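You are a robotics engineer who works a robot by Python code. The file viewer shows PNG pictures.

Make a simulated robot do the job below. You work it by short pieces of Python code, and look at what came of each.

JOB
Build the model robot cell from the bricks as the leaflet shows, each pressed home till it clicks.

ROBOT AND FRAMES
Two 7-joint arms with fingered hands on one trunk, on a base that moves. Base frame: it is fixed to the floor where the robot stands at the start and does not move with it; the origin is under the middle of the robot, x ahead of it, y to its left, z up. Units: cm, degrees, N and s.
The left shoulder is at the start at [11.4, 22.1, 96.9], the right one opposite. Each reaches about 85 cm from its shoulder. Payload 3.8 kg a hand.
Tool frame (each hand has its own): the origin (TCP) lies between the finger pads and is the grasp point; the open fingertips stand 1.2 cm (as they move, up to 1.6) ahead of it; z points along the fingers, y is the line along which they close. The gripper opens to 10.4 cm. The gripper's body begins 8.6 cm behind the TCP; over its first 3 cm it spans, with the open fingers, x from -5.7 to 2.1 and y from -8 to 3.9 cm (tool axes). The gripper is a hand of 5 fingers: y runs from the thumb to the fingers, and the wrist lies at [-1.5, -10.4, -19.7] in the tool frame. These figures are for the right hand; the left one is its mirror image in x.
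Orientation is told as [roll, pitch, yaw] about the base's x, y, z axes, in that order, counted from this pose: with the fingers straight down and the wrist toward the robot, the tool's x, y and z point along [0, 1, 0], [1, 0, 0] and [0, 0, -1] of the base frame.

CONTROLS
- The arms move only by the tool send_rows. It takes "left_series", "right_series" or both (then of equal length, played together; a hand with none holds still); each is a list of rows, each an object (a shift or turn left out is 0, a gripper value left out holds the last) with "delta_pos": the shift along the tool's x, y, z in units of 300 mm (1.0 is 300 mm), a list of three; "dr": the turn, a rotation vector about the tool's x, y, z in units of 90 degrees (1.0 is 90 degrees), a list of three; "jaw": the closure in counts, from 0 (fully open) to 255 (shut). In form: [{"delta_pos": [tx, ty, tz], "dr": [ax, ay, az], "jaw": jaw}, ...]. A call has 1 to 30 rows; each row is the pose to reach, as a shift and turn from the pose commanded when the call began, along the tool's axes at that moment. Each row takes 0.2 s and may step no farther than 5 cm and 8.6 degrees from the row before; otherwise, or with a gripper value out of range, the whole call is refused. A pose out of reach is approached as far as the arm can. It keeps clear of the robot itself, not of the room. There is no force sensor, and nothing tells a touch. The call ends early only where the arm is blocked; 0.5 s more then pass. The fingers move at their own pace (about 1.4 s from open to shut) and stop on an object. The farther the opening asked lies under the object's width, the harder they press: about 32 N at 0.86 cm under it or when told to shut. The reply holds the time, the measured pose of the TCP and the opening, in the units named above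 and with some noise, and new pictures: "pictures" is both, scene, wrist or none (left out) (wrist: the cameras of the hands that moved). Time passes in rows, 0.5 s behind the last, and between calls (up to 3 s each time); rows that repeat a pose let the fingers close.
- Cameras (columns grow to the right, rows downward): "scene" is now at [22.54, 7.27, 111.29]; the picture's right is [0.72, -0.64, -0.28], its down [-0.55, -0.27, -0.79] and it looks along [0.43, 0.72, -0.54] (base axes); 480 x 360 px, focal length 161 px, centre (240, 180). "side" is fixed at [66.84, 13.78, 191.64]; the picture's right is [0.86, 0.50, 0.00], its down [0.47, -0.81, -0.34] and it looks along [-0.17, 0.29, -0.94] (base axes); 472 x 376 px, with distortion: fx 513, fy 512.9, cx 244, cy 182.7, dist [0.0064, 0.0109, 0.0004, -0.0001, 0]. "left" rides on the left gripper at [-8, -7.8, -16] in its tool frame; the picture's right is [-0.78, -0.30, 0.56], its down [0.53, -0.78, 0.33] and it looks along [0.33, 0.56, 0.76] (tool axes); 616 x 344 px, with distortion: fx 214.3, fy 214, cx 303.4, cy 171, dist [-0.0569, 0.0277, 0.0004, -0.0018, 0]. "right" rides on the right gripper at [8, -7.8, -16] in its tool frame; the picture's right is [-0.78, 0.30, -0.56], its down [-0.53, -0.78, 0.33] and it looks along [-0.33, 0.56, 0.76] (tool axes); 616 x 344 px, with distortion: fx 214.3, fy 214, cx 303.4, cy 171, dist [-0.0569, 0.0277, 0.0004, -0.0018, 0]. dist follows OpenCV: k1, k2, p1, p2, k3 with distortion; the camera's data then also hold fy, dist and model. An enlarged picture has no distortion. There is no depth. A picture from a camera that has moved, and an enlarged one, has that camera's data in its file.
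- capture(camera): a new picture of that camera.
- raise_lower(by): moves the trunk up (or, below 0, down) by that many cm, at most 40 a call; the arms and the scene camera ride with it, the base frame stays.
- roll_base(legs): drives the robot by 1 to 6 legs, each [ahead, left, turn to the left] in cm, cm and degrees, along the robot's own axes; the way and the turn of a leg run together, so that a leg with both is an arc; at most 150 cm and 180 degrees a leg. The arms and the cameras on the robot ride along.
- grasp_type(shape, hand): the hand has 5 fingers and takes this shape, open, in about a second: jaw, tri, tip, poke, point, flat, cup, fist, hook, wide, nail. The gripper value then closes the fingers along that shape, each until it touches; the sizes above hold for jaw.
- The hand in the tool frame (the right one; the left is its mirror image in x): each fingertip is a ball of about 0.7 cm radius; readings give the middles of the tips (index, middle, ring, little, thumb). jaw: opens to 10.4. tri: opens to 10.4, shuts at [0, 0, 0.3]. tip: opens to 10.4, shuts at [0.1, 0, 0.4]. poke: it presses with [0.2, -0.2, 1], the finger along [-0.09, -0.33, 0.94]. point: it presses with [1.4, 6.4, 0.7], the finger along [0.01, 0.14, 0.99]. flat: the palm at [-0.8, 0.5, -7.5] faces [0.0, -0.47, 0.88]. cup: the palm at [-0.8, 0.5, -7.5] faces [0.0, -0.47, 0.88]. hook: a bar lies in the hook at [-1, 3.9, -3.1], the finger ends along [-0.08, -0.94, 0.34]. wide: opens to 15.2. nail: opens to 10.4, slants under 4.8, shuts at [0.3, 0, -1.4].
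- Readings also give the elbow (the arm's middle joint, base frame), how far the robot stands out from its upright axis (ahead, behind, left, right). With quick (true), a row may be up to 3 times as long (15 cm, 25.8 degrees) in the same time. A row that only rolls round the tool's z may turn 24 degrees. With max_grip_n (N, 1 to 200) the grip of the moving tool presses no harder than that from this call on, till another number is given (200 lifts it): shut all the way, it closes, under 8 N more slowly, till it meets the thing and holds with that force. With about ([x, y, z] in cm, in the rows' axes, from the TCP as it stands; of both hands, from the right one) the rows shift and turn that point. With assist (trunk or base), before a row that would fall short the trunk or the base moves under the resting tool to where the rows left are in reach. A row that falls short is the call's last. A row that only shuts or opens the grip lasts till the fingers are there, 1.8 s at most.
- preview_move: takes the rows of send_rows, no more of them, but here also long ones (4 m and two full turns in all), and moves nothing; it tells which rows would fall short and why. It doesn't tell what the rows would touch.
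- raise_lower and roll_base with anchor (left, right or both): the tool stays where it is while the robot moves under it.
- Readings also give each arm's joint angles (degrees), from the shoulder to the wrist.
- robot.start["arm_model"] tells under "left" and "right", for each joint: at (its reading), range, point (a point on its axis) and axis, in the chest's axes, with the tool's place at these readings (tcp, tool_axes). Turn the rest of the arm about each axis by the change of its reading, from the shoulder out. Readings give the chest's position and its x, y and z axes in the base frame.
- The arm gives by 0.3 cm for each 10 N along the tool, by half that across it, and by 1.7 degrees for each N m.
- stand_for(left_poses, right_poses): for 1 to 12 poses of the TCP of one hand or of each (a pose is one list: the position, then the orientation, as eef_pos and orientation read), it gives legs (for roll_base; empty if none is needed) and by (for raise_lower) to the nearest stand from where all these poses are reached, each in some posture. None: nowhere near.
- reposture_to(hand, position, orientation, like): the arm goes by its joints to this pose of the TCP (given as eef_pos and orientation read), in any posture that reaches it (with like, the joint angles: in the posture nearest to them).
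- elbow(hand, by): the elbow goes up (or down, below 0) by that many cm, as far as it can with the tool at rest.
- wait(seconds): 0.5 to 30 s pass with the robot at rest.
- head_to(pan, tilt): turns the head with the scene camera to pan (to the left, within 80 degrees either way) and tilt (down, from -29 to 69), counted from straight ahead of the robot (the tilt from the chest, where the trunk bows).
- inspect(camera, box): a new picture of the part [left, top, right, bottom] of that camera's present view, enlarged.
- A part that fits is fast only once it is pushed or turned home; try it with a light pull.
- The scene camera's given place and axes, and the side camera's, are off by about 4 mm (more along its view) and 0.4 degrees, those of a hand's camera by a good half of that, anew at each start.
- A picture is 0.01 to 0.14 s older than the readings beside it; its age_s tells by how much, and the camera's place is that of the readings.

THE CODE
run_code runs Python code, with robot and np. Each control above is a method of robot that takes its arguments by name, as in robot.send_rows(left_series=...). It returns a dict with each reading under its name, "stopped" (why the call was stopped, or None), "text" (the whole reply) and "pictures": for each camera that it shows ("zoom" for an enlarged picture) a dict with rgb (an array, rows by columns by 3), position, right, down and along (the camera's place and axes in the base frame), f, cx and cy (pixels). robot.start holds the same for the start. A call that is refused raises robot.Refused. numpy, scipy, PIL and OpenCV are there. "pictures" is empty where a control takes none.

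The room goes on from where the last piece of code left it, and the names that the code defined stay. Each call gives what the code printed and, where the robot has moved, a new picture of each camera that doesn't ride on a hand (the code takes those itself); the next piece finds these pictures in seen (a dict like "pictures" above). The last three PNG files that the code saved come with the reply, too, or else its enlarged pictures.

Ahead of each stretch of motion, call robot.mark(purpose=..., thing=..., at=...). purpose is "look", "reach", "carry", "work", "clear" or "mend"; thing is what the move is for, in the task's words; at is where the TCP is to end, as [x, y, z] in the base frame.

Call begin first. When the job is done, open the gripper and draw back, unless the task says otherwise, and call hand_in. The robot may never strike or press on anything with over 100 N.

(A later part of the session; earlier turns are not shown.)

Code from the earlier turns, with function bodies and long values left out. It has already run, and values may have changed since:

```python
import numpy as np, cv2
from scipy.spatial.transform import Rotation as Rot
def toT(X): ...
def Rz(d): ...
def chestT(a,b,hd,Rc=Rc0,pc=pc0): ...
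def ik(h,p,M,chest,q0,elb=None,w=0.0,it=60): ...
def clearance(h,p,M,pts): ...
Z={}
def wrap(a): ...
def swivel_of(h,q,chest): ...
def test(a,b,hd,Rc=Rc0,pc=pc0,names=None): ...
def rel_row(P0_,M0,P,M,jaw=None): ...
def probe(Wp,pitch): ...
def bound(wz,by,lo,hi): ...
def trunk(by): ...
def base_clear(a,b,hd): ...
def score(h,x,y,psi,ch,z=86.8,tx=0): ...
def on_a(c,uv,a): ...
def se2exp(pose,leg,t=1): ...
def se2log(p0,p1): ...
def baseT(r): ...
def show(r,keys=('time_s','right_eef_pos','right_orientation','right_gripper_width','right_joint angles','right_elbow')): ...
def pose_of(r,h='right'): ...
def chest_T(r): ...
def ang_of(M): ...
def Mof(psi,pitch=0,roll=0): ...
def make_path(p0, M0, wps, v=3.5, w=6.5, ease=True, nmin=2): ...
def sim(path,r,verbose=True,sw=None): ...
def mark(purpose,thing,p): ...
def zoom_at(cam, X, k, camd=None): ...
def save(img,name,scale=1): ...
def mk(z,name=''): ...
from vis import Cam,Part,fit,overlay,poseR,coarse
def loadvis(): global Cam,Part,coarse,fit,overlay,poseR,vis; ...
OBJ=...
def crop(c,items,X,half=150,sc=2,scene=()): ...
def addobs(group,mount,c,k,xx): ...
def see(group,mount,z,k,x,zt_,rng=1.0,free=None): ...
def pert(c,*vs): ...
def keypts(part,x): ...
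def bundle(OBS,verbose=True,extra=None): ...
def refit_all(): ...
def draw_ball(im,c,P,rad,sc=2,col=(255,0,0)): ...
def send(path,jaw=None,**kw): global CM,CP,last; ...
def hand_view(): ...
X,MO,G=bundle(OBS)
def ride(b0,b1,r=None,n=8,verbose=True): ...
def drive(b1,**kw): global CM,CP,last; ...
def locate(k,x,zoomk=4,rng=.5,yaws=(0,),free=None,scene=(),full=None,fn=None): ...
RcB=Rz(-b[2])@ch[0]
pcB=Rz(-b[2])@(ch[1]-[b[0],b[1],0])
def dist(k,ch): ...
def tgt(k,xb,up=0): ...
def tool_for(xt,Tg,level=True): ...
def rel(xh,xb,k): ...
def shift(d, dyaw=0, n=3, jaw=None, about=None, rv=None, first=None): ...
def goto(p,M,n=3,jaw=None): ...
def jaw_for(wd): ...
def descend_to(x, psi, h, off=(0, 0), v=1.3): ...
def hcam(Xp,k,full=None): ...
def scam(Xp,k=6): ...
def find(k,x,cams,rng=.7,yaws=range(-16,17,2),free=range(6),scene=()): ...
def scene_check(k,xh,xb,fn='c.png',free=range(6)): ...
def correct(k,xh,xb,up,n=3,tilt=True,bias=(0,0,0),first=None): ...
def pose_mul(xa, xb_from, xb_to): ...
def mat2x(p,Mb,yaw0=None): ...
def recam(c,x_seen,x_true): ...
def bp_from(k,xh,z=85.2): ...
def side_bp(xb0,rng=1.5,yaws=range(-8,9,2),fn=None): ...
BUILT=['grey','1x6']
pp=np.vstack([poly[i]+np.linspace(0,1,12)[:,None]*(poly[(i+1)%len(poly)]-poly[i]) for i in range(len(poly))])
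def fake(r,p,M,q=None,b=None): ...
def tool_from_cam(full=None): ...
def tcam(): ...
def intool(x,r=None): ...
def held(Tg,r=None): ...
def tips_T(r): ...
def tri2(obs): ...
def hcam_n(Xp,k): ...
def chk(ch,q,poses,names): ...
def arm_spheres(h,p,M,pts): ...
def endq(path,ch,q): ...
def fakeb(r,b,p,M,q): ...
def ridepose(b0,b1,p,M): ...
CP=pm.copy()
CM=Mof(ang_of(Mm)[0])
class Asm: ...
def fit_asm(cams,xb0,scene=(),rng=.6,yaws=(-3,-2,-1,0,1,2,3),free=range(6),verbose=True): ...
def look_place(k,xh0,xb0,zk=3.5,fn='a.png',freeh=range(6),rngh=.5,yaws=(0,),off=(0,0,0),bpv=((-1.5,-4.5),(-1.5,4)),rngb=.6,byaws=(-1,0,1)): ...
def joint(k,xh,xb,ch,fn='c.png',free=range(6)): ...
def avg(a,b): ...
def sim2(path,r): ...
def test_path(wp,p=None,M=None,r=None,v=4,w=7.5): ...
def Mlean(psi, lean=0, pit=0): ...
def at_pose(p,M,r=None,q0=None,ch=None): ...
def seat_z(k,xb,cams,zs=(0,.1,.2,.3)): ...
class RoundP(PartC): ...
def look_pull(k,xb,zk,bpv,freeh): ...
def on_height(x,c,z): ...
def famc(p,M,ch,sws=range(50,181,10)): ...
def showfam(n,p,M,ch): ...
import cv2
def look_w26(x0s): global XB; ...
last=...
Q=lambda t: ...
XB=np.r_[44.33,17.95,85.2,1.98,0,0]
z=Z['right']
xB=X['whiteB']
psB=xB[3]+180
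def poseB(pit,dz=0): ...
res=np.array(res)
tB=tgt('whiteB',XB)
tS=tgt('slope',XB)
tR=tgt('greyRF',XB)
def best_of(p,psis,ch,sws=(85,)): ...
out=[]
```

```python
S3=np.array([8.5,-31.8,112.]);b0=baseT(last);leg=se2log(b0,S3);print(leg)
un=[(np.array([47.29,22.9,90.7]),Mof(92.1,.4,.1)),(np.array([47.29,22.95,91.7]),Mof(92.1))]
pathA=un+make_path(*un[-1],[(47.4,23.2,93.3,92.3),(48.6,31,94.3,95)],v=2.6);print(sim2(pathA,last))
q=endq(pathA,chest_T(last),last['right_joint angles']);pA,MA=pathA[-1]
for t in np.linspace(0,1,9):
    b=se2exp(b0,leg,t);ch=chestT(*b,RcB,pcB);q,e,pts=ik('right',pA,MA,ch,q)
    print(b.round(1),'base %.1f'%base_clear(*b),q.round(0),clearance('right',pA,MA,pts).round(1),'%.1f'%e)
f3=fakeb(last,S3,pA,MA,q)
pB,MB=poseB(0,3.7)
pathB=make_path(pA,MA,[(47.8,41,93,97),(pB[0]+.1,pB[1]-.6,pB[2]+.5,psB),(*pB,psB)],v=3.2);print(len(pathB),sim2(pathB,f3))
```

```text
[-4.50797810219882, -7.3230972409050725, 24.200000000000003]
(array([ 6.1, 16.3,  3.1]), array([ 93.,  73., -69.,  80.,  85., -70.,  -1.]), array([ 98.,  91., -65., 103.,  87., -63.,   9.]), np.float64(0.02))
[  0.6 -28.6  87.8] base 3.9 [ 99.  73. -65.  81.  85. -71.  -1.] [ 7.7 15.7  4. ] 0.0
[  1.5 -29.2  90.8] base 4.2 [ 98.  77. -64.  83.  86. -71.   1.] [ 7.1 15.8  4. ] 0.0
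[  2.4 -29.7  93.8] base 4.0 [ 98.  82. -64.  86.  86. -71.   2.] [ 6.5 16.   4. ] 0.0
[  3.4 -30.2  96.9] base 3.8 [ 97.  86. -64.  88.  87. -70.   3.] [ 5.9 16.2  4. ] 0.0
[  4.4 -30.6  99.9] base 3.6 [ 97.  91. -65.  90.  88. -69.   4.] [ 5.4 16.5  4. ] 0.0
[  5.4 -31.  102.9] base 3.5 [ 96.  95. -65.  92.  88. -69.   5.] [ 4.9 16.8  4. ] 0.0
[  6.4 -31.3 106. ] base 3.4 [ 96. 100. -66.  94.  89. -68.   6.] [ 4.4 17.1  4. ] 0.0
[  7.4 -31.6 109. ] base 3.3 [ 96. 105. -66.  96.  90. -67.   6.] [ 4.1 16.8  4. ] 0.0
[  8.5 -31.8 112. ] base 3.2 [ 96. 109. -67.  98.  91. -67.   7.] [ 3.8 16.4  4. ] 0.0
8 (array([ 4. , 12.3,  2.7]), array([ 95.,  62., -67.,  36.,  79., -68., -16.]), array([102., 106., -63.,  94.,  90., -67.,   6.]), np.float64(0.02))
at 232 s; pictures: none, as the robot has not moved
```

```python
pathA=un+make_path(*un[-1],[(47.4,23.2,93.2,92.3),(48.6,29,94,94),(48.6,36,93.6,96)],v=3.0);o=sim2(pathA,last);print(len(pathA),o)
mark('reach','far white 2x4 brick',poseB(0)[0])
jl=[177]*4+[jaw_for(4.8)]*(len(pathA)-4)
send(pathA,jaw=jl)
r=drive(S3,anchor='right');print(r['text'][:300]);print(r['right_joint angles'],toT(r['right_elbow']),swivel_of('right',r['right_joint angles'],chest_T(r)))
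print(chest_T(r)[1],chestT(*baseT(r),RcB,pcB)[1])
```

```text
9 (array([ 6.1, 14.3,  3.2]), array([ 93.,  62., -69.,  66.,  84., -70.,  -7.]), array([100.,  91., -65., 103.,  88., -63.,   9.]), np.float64(0.02))
t 233.8 stop None {} cmd [48.6 36.  93.6] [96.  0.  0.] 
  meas-cmd [-0.1   0.16 -0.35] [-0.02  0.2  -0.  ] w 4.63 tips [[0.88, 2.92, 0.44], [-0.87, 3.06, 0.39], [0.05, -3.09, 0.28]] 
  q [99.8, 62.6, -66.0, 67.2, 83.7, -69.7, -5.7] elb [ 49.  -6. 104.] sw 73
base [  8.88 -31.9  112.6 ] None None tcp [47.98 36.42 93.33] [96.6  0.   0. ] t 238.0
time_s: 238.0
left_eef_pos: [-6.73, -27.69, 112.69]
left_orientation: [-0.2, -0.1, 131.3]
left_gripper_width: 10.37
left_shape: jaw
left_fingertips: [[-0.62, 5.77, 0.26], [1.11, 5.87, 0.32], [2.81, 5.94, -0.03], [4.29, 5.77, -1.85], [-0.01, -5.88, 0.24]]
left_joint angles: [-40.8, 77.0, 120.8, 114.0
[93.8, 99.9, -66.4, 87.2, 89.3, -65.2, 4.0] [ 53.51  -6.16 106.13] 83.07504410321006
[  6.94 -27.11 105.46] [  6.83 -27.29 104.99]
at 238 s; pictures: scene, side
```

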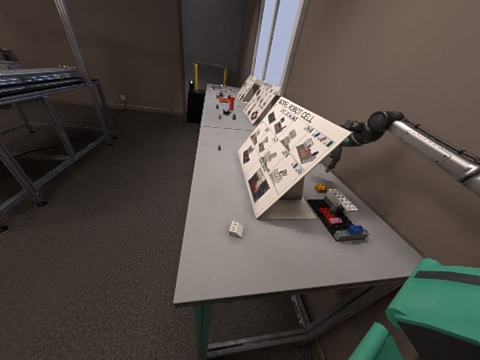

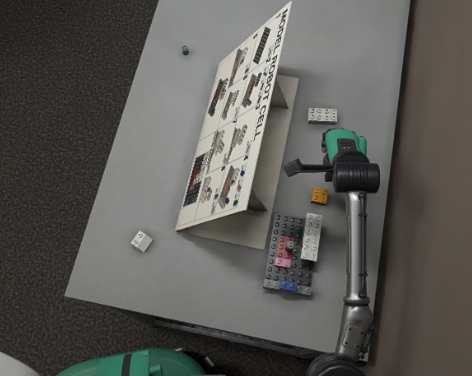

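```python
pB,MB=poseB(0,3.6)
pathB=make_path(CP,CM,[(47.4,43,92.2,97.5),(pB[0]+.15,pB[1]-.7,pB[2]+.4,psB),(*pB,psB)],v=3.0);o=sim2(pathB,last);print(len(pathB),o)
if o[0].min()>2.3 and o[3]<.1:
    send(pathB)
    xB1,c=locate('whiteB',xB,zoomk=3.5,rng=.8,yaws=(-4,-2,0,2,4),fn='a.png')
    print(xB1,intool(xB1)[0])
```

```text
7 (array([ 5.1, 12.6,  2.8]), array([ 94.,  64., -66.,  39.,  80., -67., -14.]), array([100.,  97., -63.,  84.,  88., -65.,   3.]), np.float64(0.01))
t 239.8 stop None {} cmd [45.62 50.6  90.49] [98.8  0.   0. ] 
  meas-cmd [-0.02 -0.03  0.02] [-0.09  0.59  0.3 ] w 4.63 tips [[0.88, 2.92, 0.44], [-0.87, 3.06, 0.39], [0.05, -3.09, 0.28]] 
  q [99.3, 63.6, -60.8, 38.8, 79.4, -66.6, -15.2] elb [ 43.   9. 104.] sw 67
whiteB fit [ 45.51  50.64  85.21 -81.13   0.     0.  ] n 531 / 549 med 0.12 inl 0.98 sd [0.001, 0.002, 0.003, 0.011] {}
[ 45.51  50.64  85.21 -81.13   0.     0.  ] [-0.03  0.04  5.24]
at 240 s; pictures: scene, side, a.png
```

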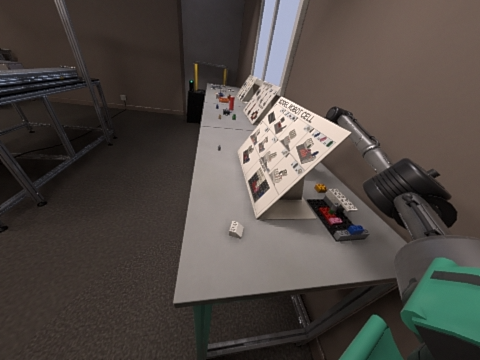

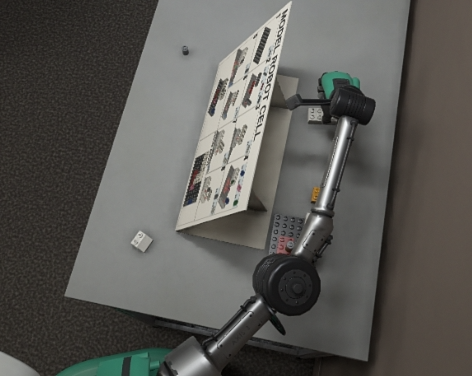

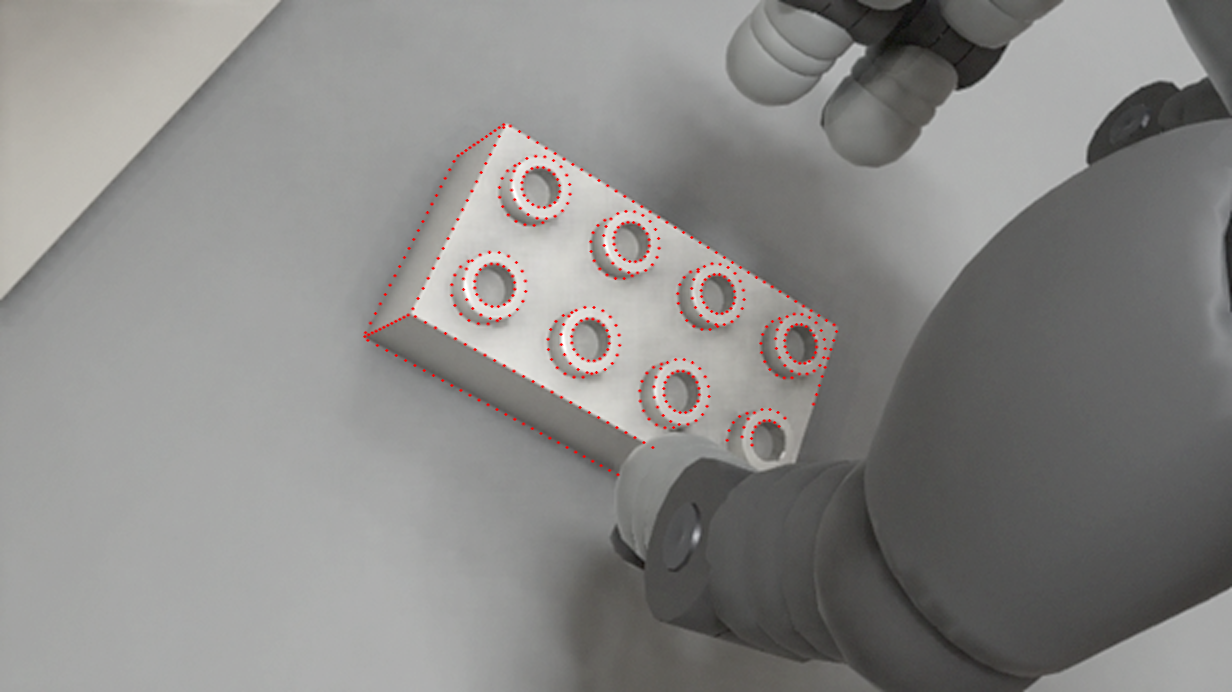

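```python
path=descend_to(xB1,xB1[3]+180,1.75,(.68,0))
print(sim2(path,last))
mark('reach','far white 2x4 brick',path[-1][0])
send(path+[path[-1]],jaw=[jaw_for(4.8)]*len(path)+[255],max_grip_n=22)
c=hcam(xB1[:3]+[0,0,1.4],3.5)
xB2=find('whiteB',xB1,[c],rng=.6,yaws=range(-6,7,2))
Tg=intool(xB2);print(Tg[0],Rot.from_matrix(Tg[1]).as_euler('xyz',degrees=True))
save(overlay(c,[(OBJ['whiteB'][0],xB2)]),'a.png')
cs_=scam(XB[:3]+[0,0,2],6);xb2,info=fit_asm([cs_],XB,rng=.75,yaws=(-1,0,1),free=(0,1,2,3));save(overlay(cs_,[(Asm(BUILT),xb2)]),'b.png')
```

```text
(array([ 9.4, 11.8,  3.4]), array([ 95.,  63., -61.,  38.,  79., -66., -16.]), array([ 99.,  64., -61.,  38.,  81., -62., -16.]), np.float64(0.02))
t 242.4 stop None {} cmd [46.2  50.77 86.95] [98.87  0.    0.  ] 
  meas-cmd [-0.15 -0.02 -0.04] [-0.08  0.49  0.23] w 2.63 tips [[0.95, 1.66, 0.35], [-0.82, 1.83, 0.39], [-0.03, -2.36, 0.27]] 
  q [94.2, 63.8, -59.7, 38.2, 81.4, -62.6, -16.6] elb [ 44.   9. 103.] sw 69
whiteB fit [ 45.58  50.38  85.25 -79.33  -0.21  -0.23] n 433 / 462 med 0.12 inl 0.97 sd [0.002, 0.003, 0.004, 0.016, 0.033, 0.032] {}
[ 0.53 -0.25  1.74] [-179.39    0.47  -91.68]
asm fit [44.25 17.97 85.26  1.66  0.    0.  ] n 4250 / 4353 med 0.32 inl 0.87 sd [0.006, 0.004, 0.005, 0.012] {}
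at 242 s; pictures: scene, side, a.png, b.png
```

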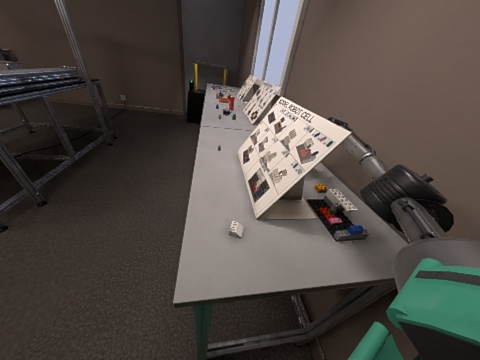

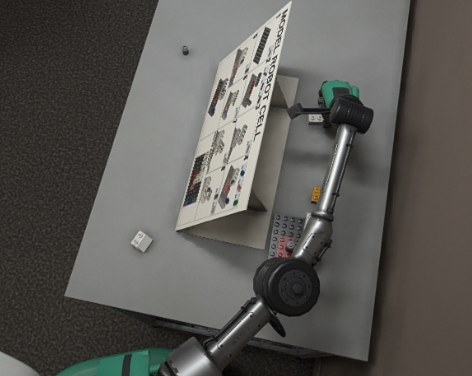

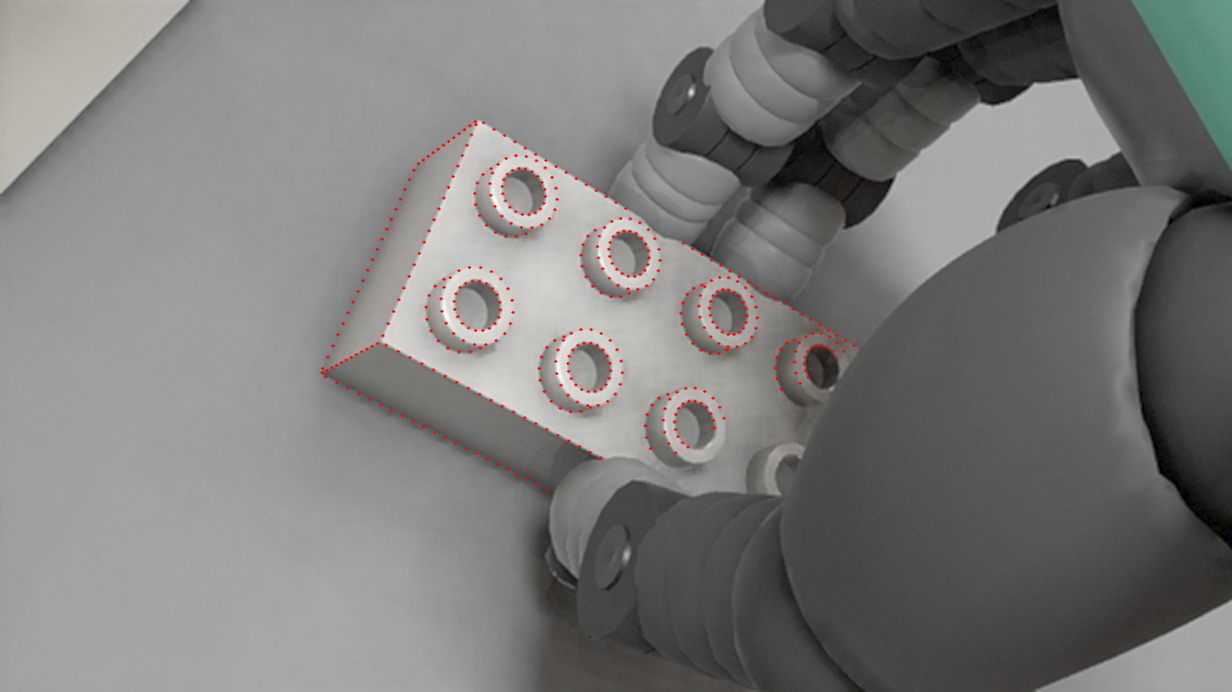

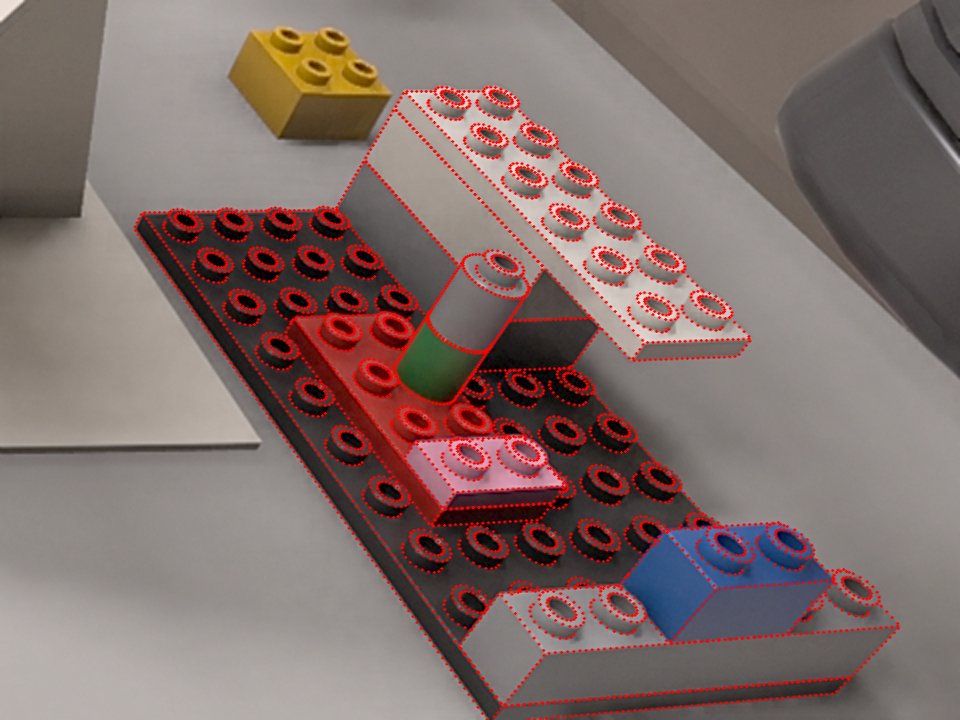

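```python
XB=np.r_[44.28,17.95,85.2,1.8,0,0]
pt,Mt=tool_for(tgt('whiteB',XB,1.3),Tg);ps=ang_of(Mt)[0];print(pt,ps)
wp=[(CP[0]+.3,CP[1]-.5,89.6,98.8),(48.3,41,93.4,97),(48.4,28,95.4,94),(pt[0]+.3,pt[1]+1,95.1,ps+.3),(pt[0],pt[1],94.4,ps)]
path=make_path(CP,CM,wp,v=3.4);path+=make_path(*path[-1],[(*pt,ps)],v=.8);o=sim2(path,last);print(len(path),o)
if o[0].min()>2.3 and o[3]<.1:
    mark('carry','far white 2x4 brick',pt-[0,0,1.3])
    send(path)
    bpv=((-1.5,-4.5),(-2,3))
    xh,XB,ch=look_place('whiteB',held(Tg),XB,zk=3.3,yaws=(-4,-2,0,2,4),bpv=bpv,byaws=(-1,0,1))
    xs=joint('whiteB',xh,XB,ch)
```

```text
[46.41 18.25 93.34] 90.1169917032365
16 (array([ 3.3, 12.1,  3.5]), array([ 89.,  64., -70.,  39.,  80., -68., -16.]), array([ 96., 137., -59., 127.,  95., -61.,  17.]), np.float64(0.01))
t 246.2 stop None {} cmd [46.41 18.25 93.34] [90.12  0.    0.  ] 
  meas-cmd [ 0.15 -0.08 -0.04] [-0.2   0.3   0.08] w 2.28 tips [[0.99, 1.68, 0.36], [-0.82, 1.83, 0.39], [0.0, -2.22, 0.32]] 
  q [99.4, 136.1, -71.2, 126.9, 92.9, -63.4, 16.4] elb [ 54. -24. 107.] sw 89
whiteB fit [ 46.02  17.96  91.64 -87.17  -0.47  -0.7 ] n 442 / 456 med 0.13 inl 0.98 sd [0.002, 0.002, 0.004, 0.018, 0.034, 0.029] {}
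asm fit [44.24 18.   85.21  1.62 -0.03  0.07] n 6182 / 6405 med 0.23 inl 0.88 sd [0.001, 0.001, 0.002, 0.004, 0.011, 0.011] {}
  offset from seat [0.163, -0.099, 1.335] rot [-0.45 -0.77  1.2 ] in tool [ 0.53 -0.2   1.71]
  joint: offset [0.177, -0.08, 1.304] rot [-0.38 -0.85  1.23] n 925 med 0.23 scene shift [-0.03 -0.07  0.08  0.03] med 0.35
at 246 s; pictures: scene, side, a.png, c.png
```

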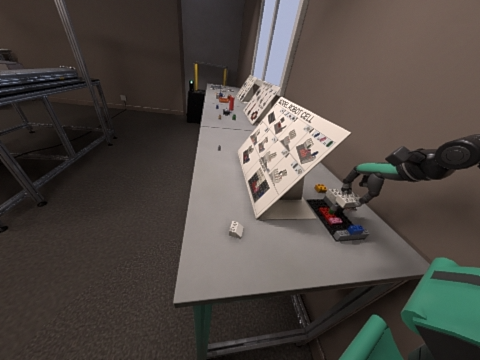

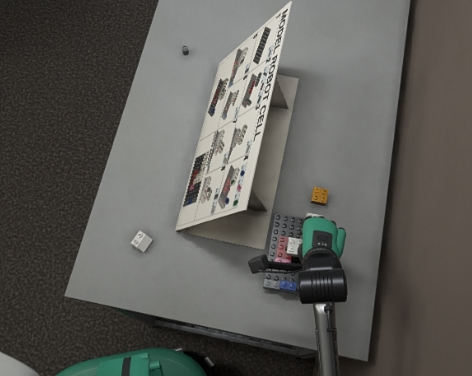

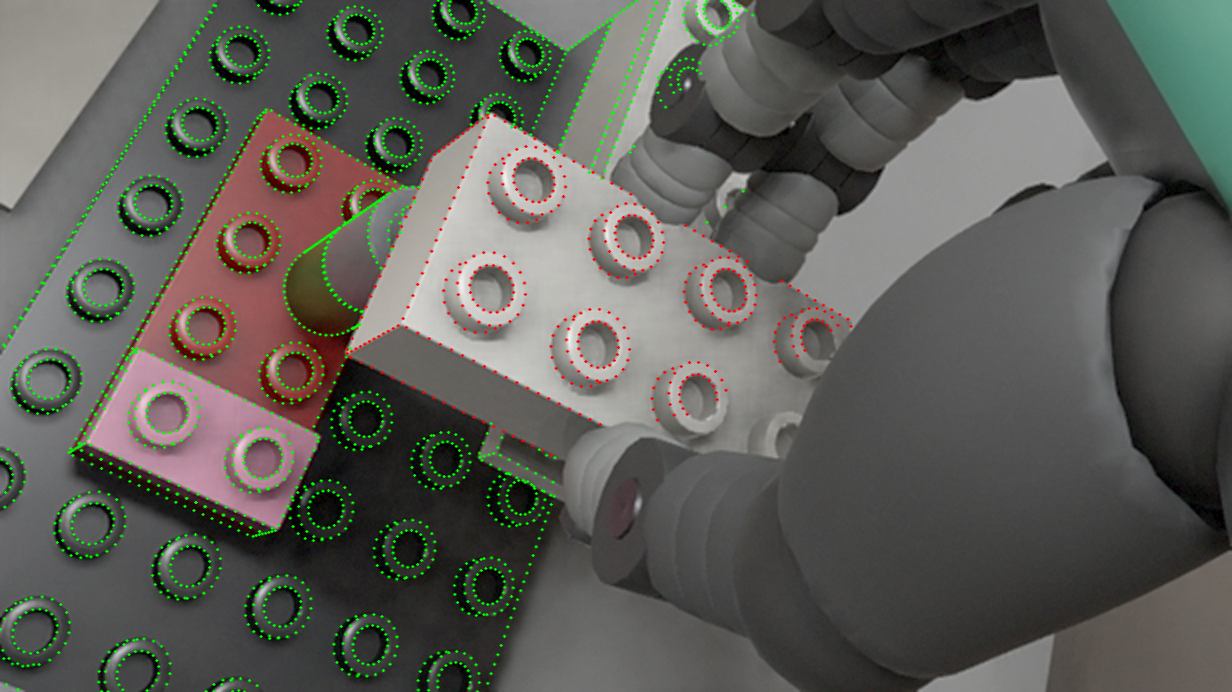

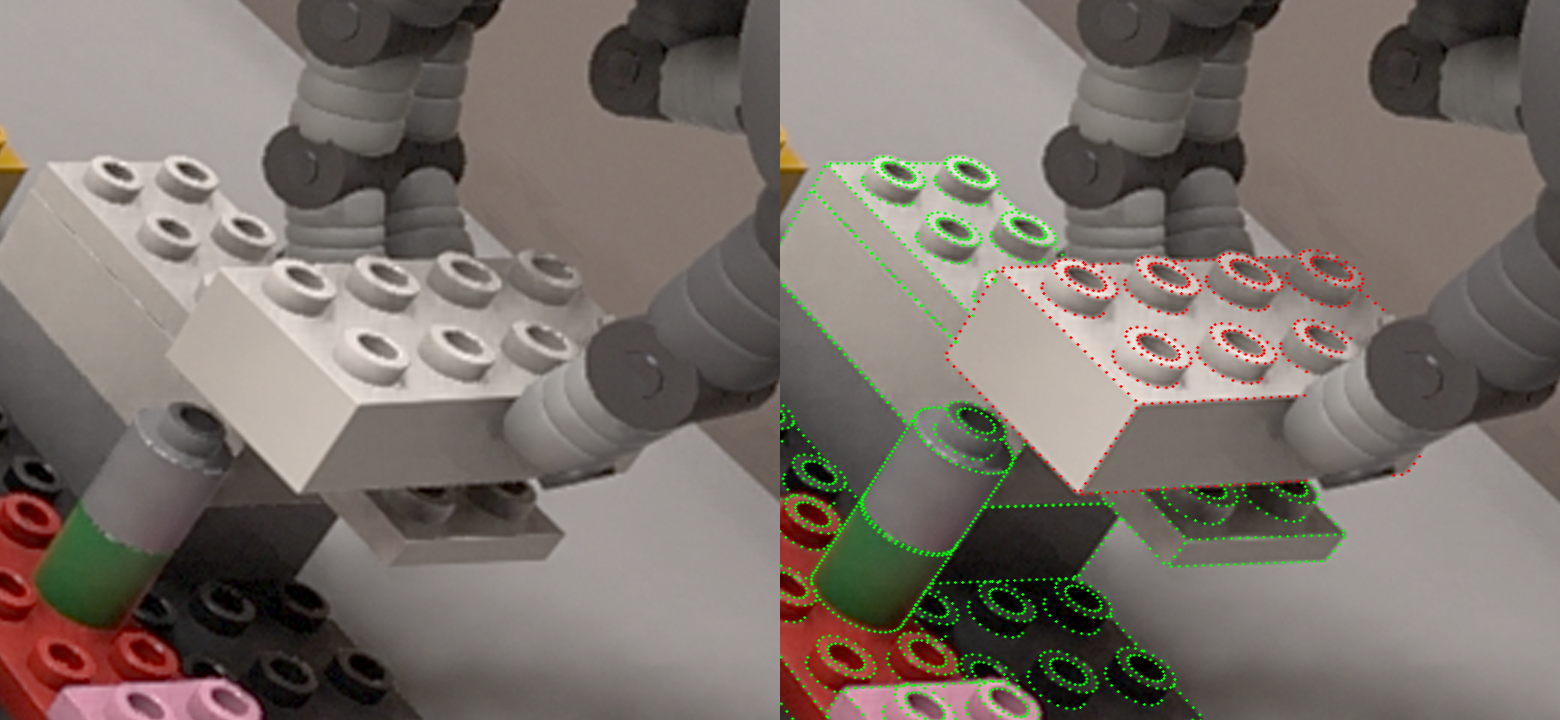

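```python
Tg=intool(xh)
correct('whiteB',avg(xh,xs),XB,0.7,bias=(0,-.35,0))
xh,XB,ch=look_place('whiteB',held(Tg),XB,zk=3.3,bpv=bpv,byaws=(0,),rngb=.3,fn=None)
xs=joint('whiteB',xh,XB,ch,fn=None);Tg=intool(xh)
ims=[globals()['z%d'%i]['rgb'] for i in range(1,10)];print([i.shape for i in ims])
ims=[cv2.resize(i,(640,480)) for i in ims]
save(np.vstack([np.hstack(ims[j*3:j*3+3]) for j in range(3)]),'a.png')
```

```text
t 247.1 stop None {} cmd [46.25 18.31 92.71] [88.9  -0.41  0.46] 
  meas-cmd [ 0.03 -0.01  0.02] [-0.1   0.34  0.2 ] w 2.28 tips [[0.99, 1.68, 0.36], [-0.82, 1.83, 0.39], [0.0, -2.22, 0.32]] 
  q [99.3, 136.6, -72.5, 127.9, 91.5, -61.6, 18.2] elb [ 53. -24. 107.] sw 90
whiteB fit [ 45.86  18.15  90.92 -88.26   0.06  -0.24] n 434 / 442 med 0.13 inl 0.98 sd [0.002, 0.002, 0.003, 0.018, 0.033, 0.028] {}
asm fit [44.3  18.06 85.18  1.55 -0.04  0.12] n 5814 / 6022 med 0.23 inl 0.89 sd [0.001, 0.001, 0.002, 0.004, 0.011, 0.011] {}
  offset from seat [-0.056, 0.044, 0.641] rot [ 0.1  -0.37  0.19] in tool [ 0.53 -0.2   1.71]
  joint: offset [-0.042, 0.06, 0.616] rot [ 0.18 -0.51  0.19] n 918 med 0.22 scene shift [-0.08 -0.12  0.09  0.1 ] med 0.35
[(346, 616, 3), (360, 480, 3), (360, 480, 3), (360, 480, 3), (360, 480, 3), (360, 480, 3), (376, 472, 3), (376, 472, 3), (376, 472, 3)]
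at 247 s; pictures: scene, side, a.png
```

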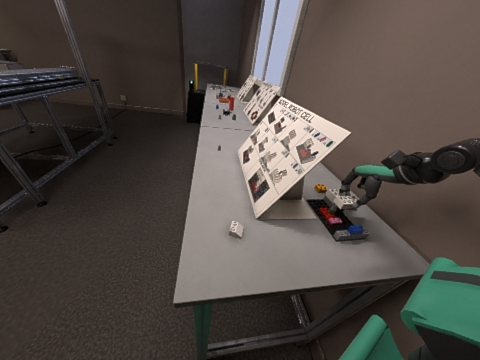

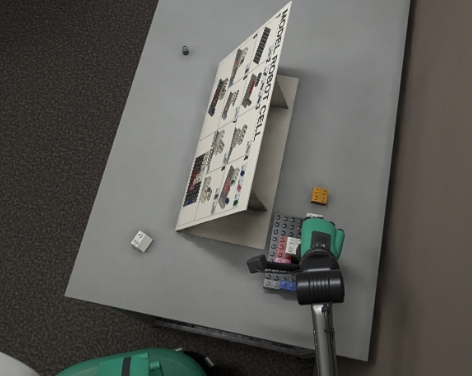

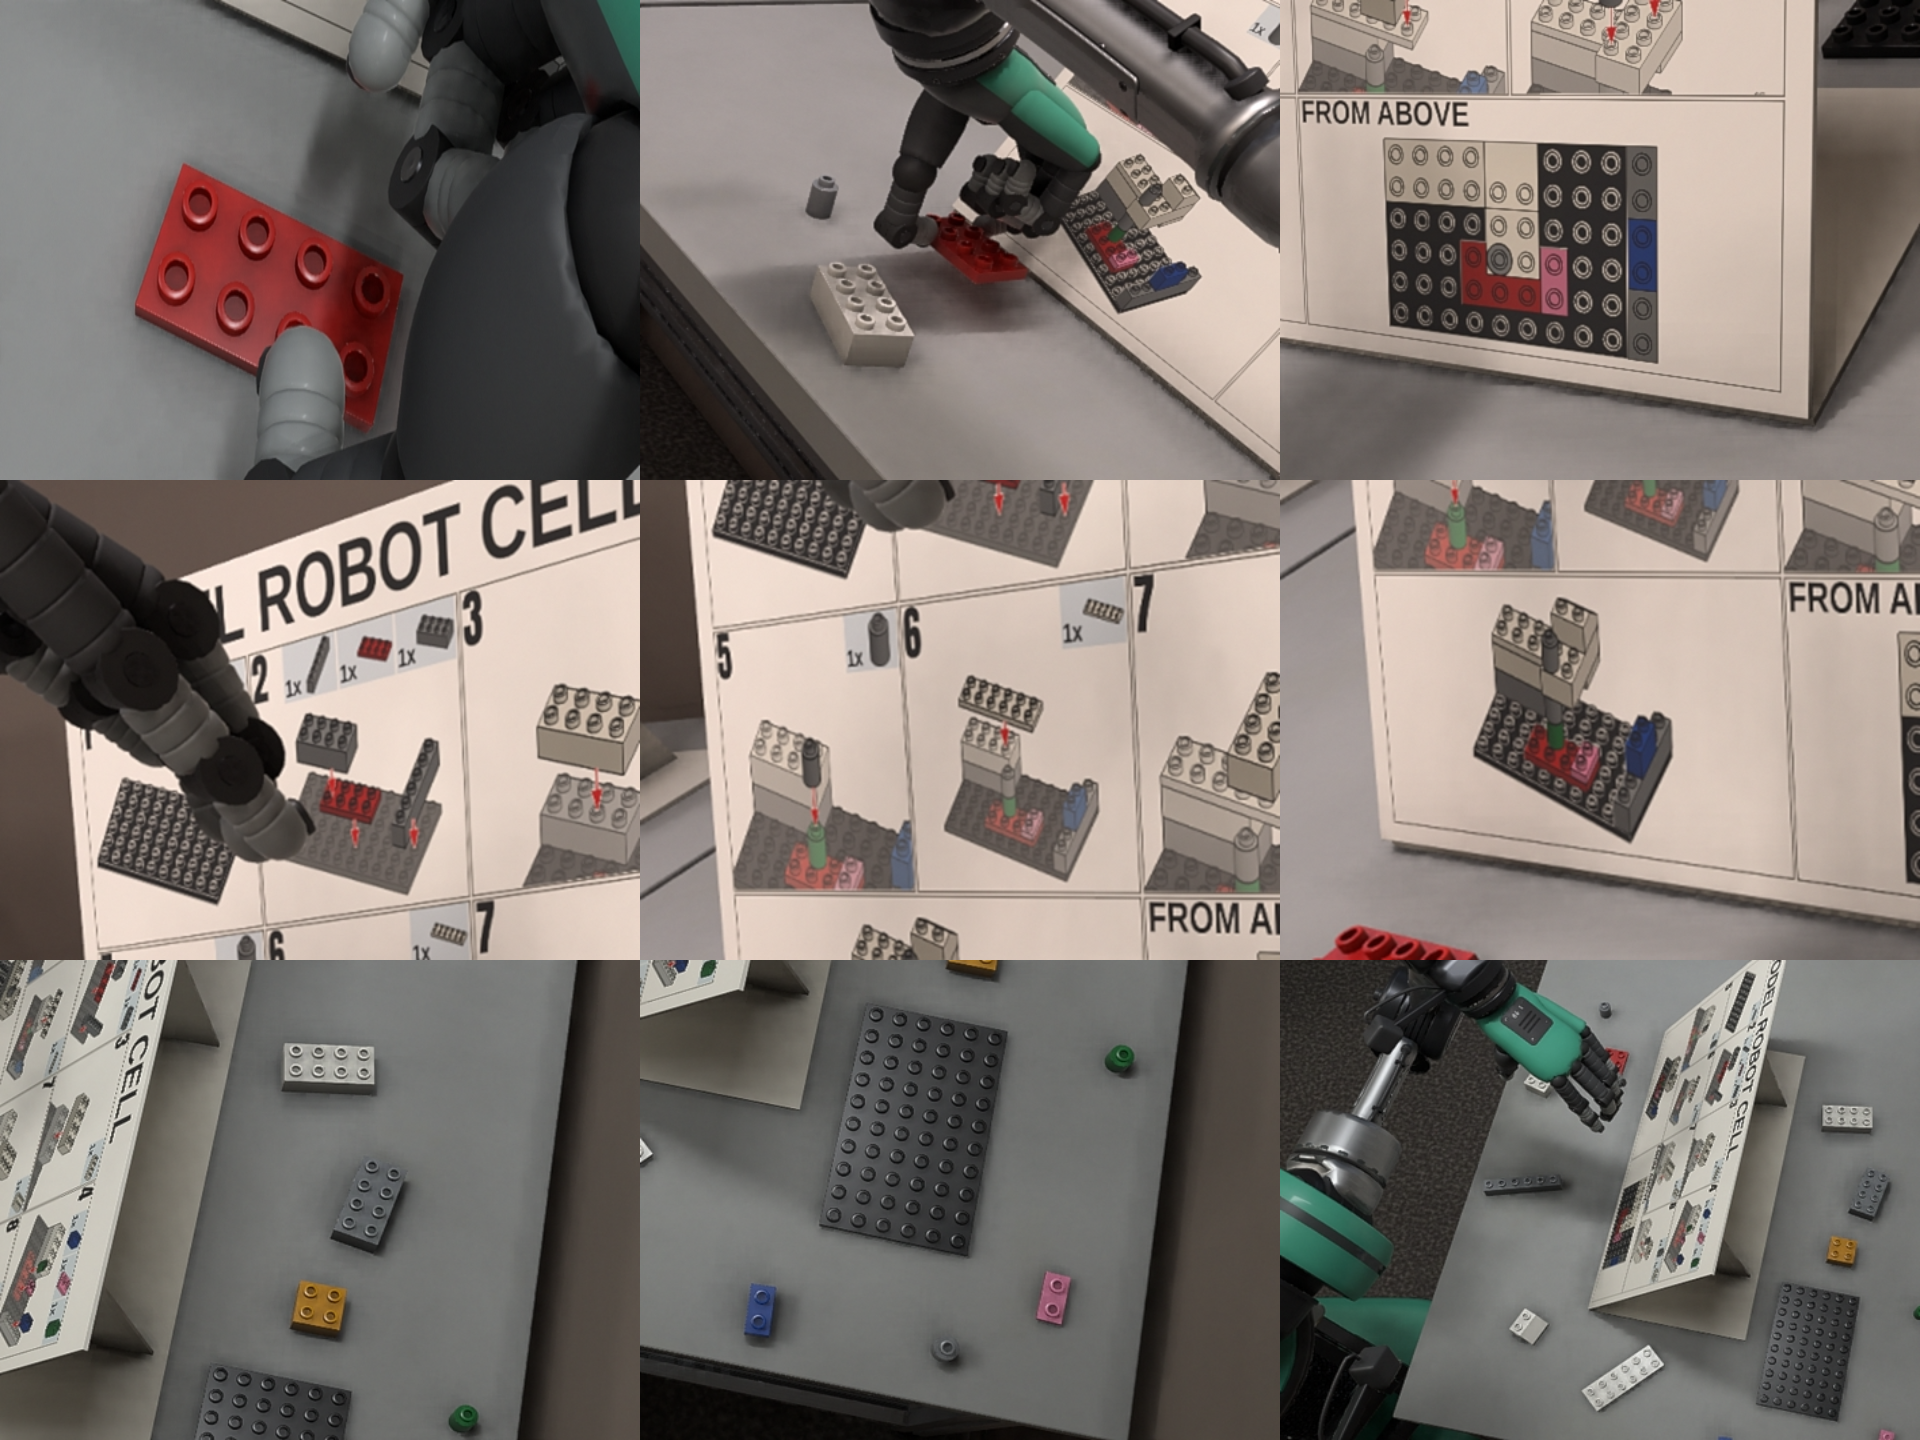

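```python
dd=poseR(XB)@[.035,-.04,0]
p0=CP.copy();M1=Rz(-.12)@CM
send([(p0+dd+[0,0,-.1],M1),(p0+dd+[0,0,-.27],M1),(p0+dd+[0,0,-.42],M1)])
xh,XB,ch=look_place('whiteB',held(Tg),XB,zk=3.3,bpv=bpv,byaws=(0,),rngb=.3)
xs=joint('whiteB',xh,XB,ch)
```

```text
t 247.9 stop None {} cmd [46.29 18.27 92.29] [88.78 -0.41  0.46] 
  meas-cmd [ 0.14 -0.11  0.17] [0.   0.34 0.02] w 2.21 tips [[0.77, 1.71, 0.39], [-0.95, 1.72, 0.31], [0.1, -2.37, 0.26]] 
  q [99.1, 136.8, -72.9, 128.0, 91.0, -61.2, 18.6] elb [ 54. -24. 107.] sw 90
whiteB fit [ 45.9   18.11  90.67 -91.49   0.31   0.16] n 450 / 461 med 0.12 inl 0.98 sd [0.002, 0.002, 0.003, 0.017, 0.03, 0.025] {}
asm fit [44.27 18.02 85.15  1.07 -0.11  0.05] n 5824 / 6055 med 0.23 inl 0.89 sd [0.001, 0.001, 0.002, 0.004, 0.011, 0.011] {}
  offset from seat [0.033, 0.048, 0.415] rot [ 0.41  0.12 -2.57] in tool [ 0.55 -0.18  1.71]
  joint: offset [0.048, 0.066, 0.387] rot [ 0.52  0.   -2.54] n 935 med 0.22 scene shift [-0.06 -0.09  0.15 -0.01] med 0.34
at 248 s; pictures: scene, side, a.png, c.png
```

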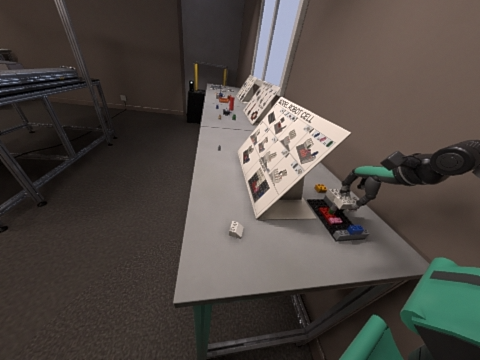

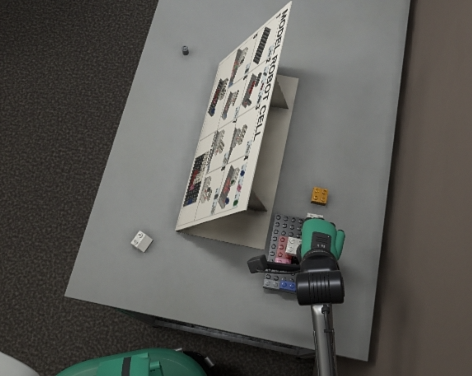

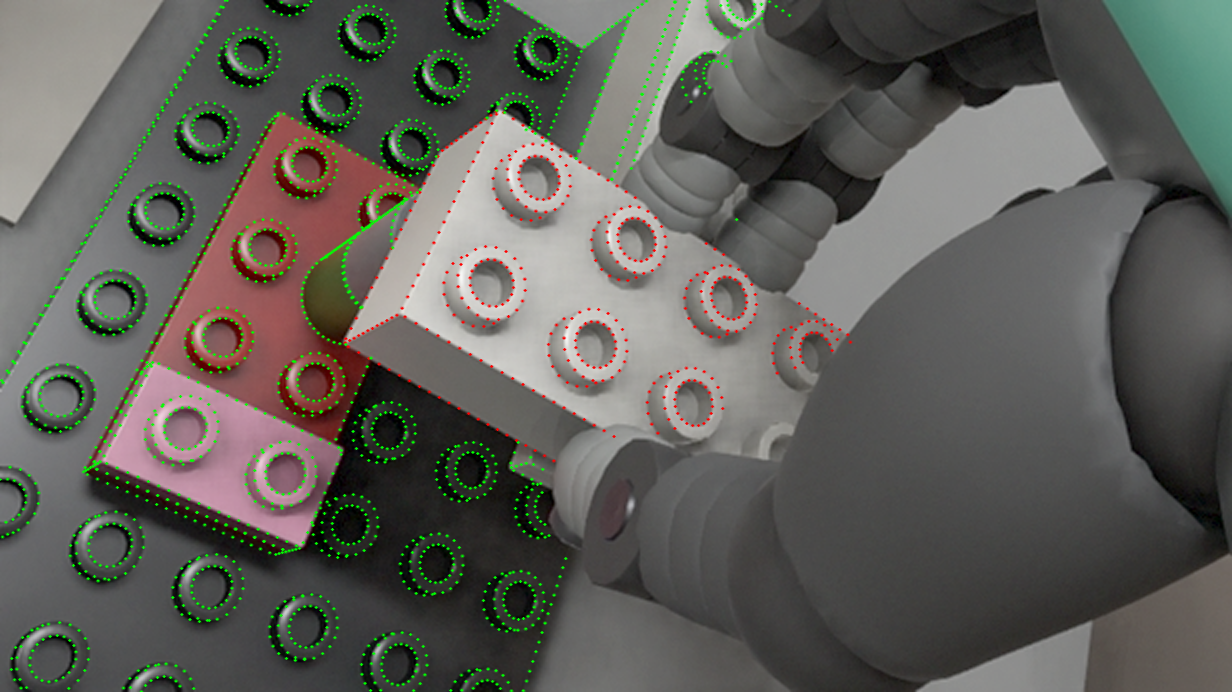

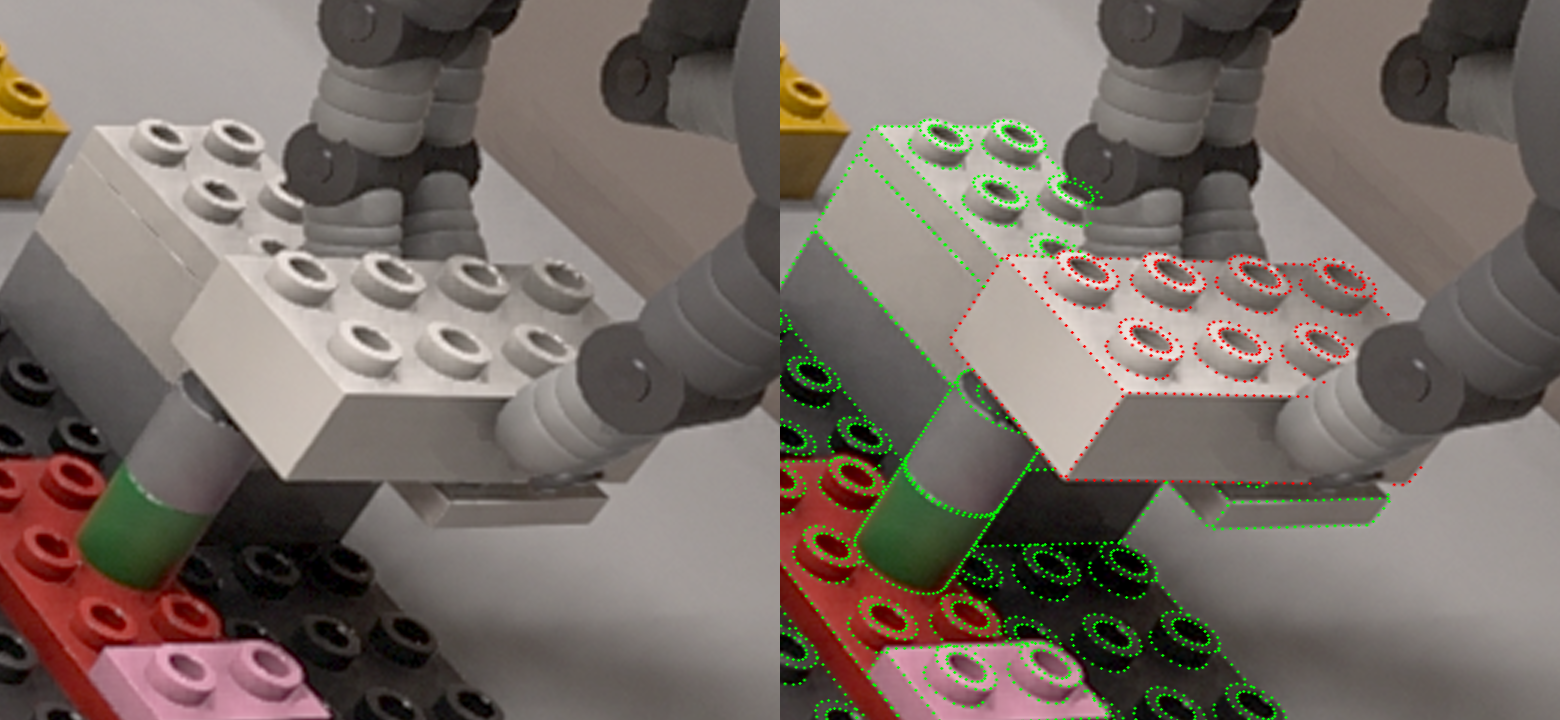

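```python
Tg=intool(xh)
mark('mend','far white 2x4 brick',CP+[0,0,.3])
xa=avg(xh,xs);d,rv=rel(xa,XB,'whiteB');about=xa[:3]+(CP-pose_of(last)[0])
Q=Rz(2.5);p1=about+Q@(CP-about)+poseR(XB)@[-.03,-.04,0]+[0,0,.36];M1=Q@CM
send([(CP+[0,0,.3],CM)]+goto(p1,M1,2)[1:]+[(p1,M1)],jaw=255,max_grip_n=13)
xh,XB,ch=look_place('whiteB',held(Tg),XB,zk=3.3,yaws=(-4,-2,0,2,4),bpv=bpv,byaws=(-1,0,1),rngb=.3)
xs=joint('whiteB',xh,XB,ch);Tg=intool(xh)
```

```text
t 249.0 stop None {} cmd [46.26 18.26 92.65] [91.28 -0.41  0.46] 
  meas-cmd [ 0.07 -0.1  -0.13] [-0.01  0.24  0.12] w 2.37 tips [[0.86, 1.83, 0.35], [-0.92, 1.77, 0.44], [0.1, -2.37, 0.26]] 
  q [99.8, 136.8, -72.8, 127.3, 93.1, -61.5, 14.8] elb [ 54. -25. 107.] sw 89
whiteB fit [ 45.87  18.    90.89 -88.97  -0.27  -0.39] n 444 / 449 med 0.12 inl 0.98 sd [0.002, 0.002, 0.003, 0.016, 0.029, 0.026] {}
asm fit [44.25 18.04 85.17  1.12 -0.01  0.04] n 5935 / 6115 med 0.24 inl 0.88 sd [0.001, 0.001, 0.002, 0.004, 0.011, 0.012] {}
  offset from seat [0.006, -0.073, 0.622] rot [-0.26 -0.43 -0.09] in tool [ 0.55 -0.19  1.72]
  joint: offset [0.018, -0.059, 0.599] rot [-0.23 -0.54 -0.08] n 931 med 0.21 scene shift [-0.02 -0.09  0.1   0.01] med 0.34
at 249 s; pictures: scene, side, a.png, c.png
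```

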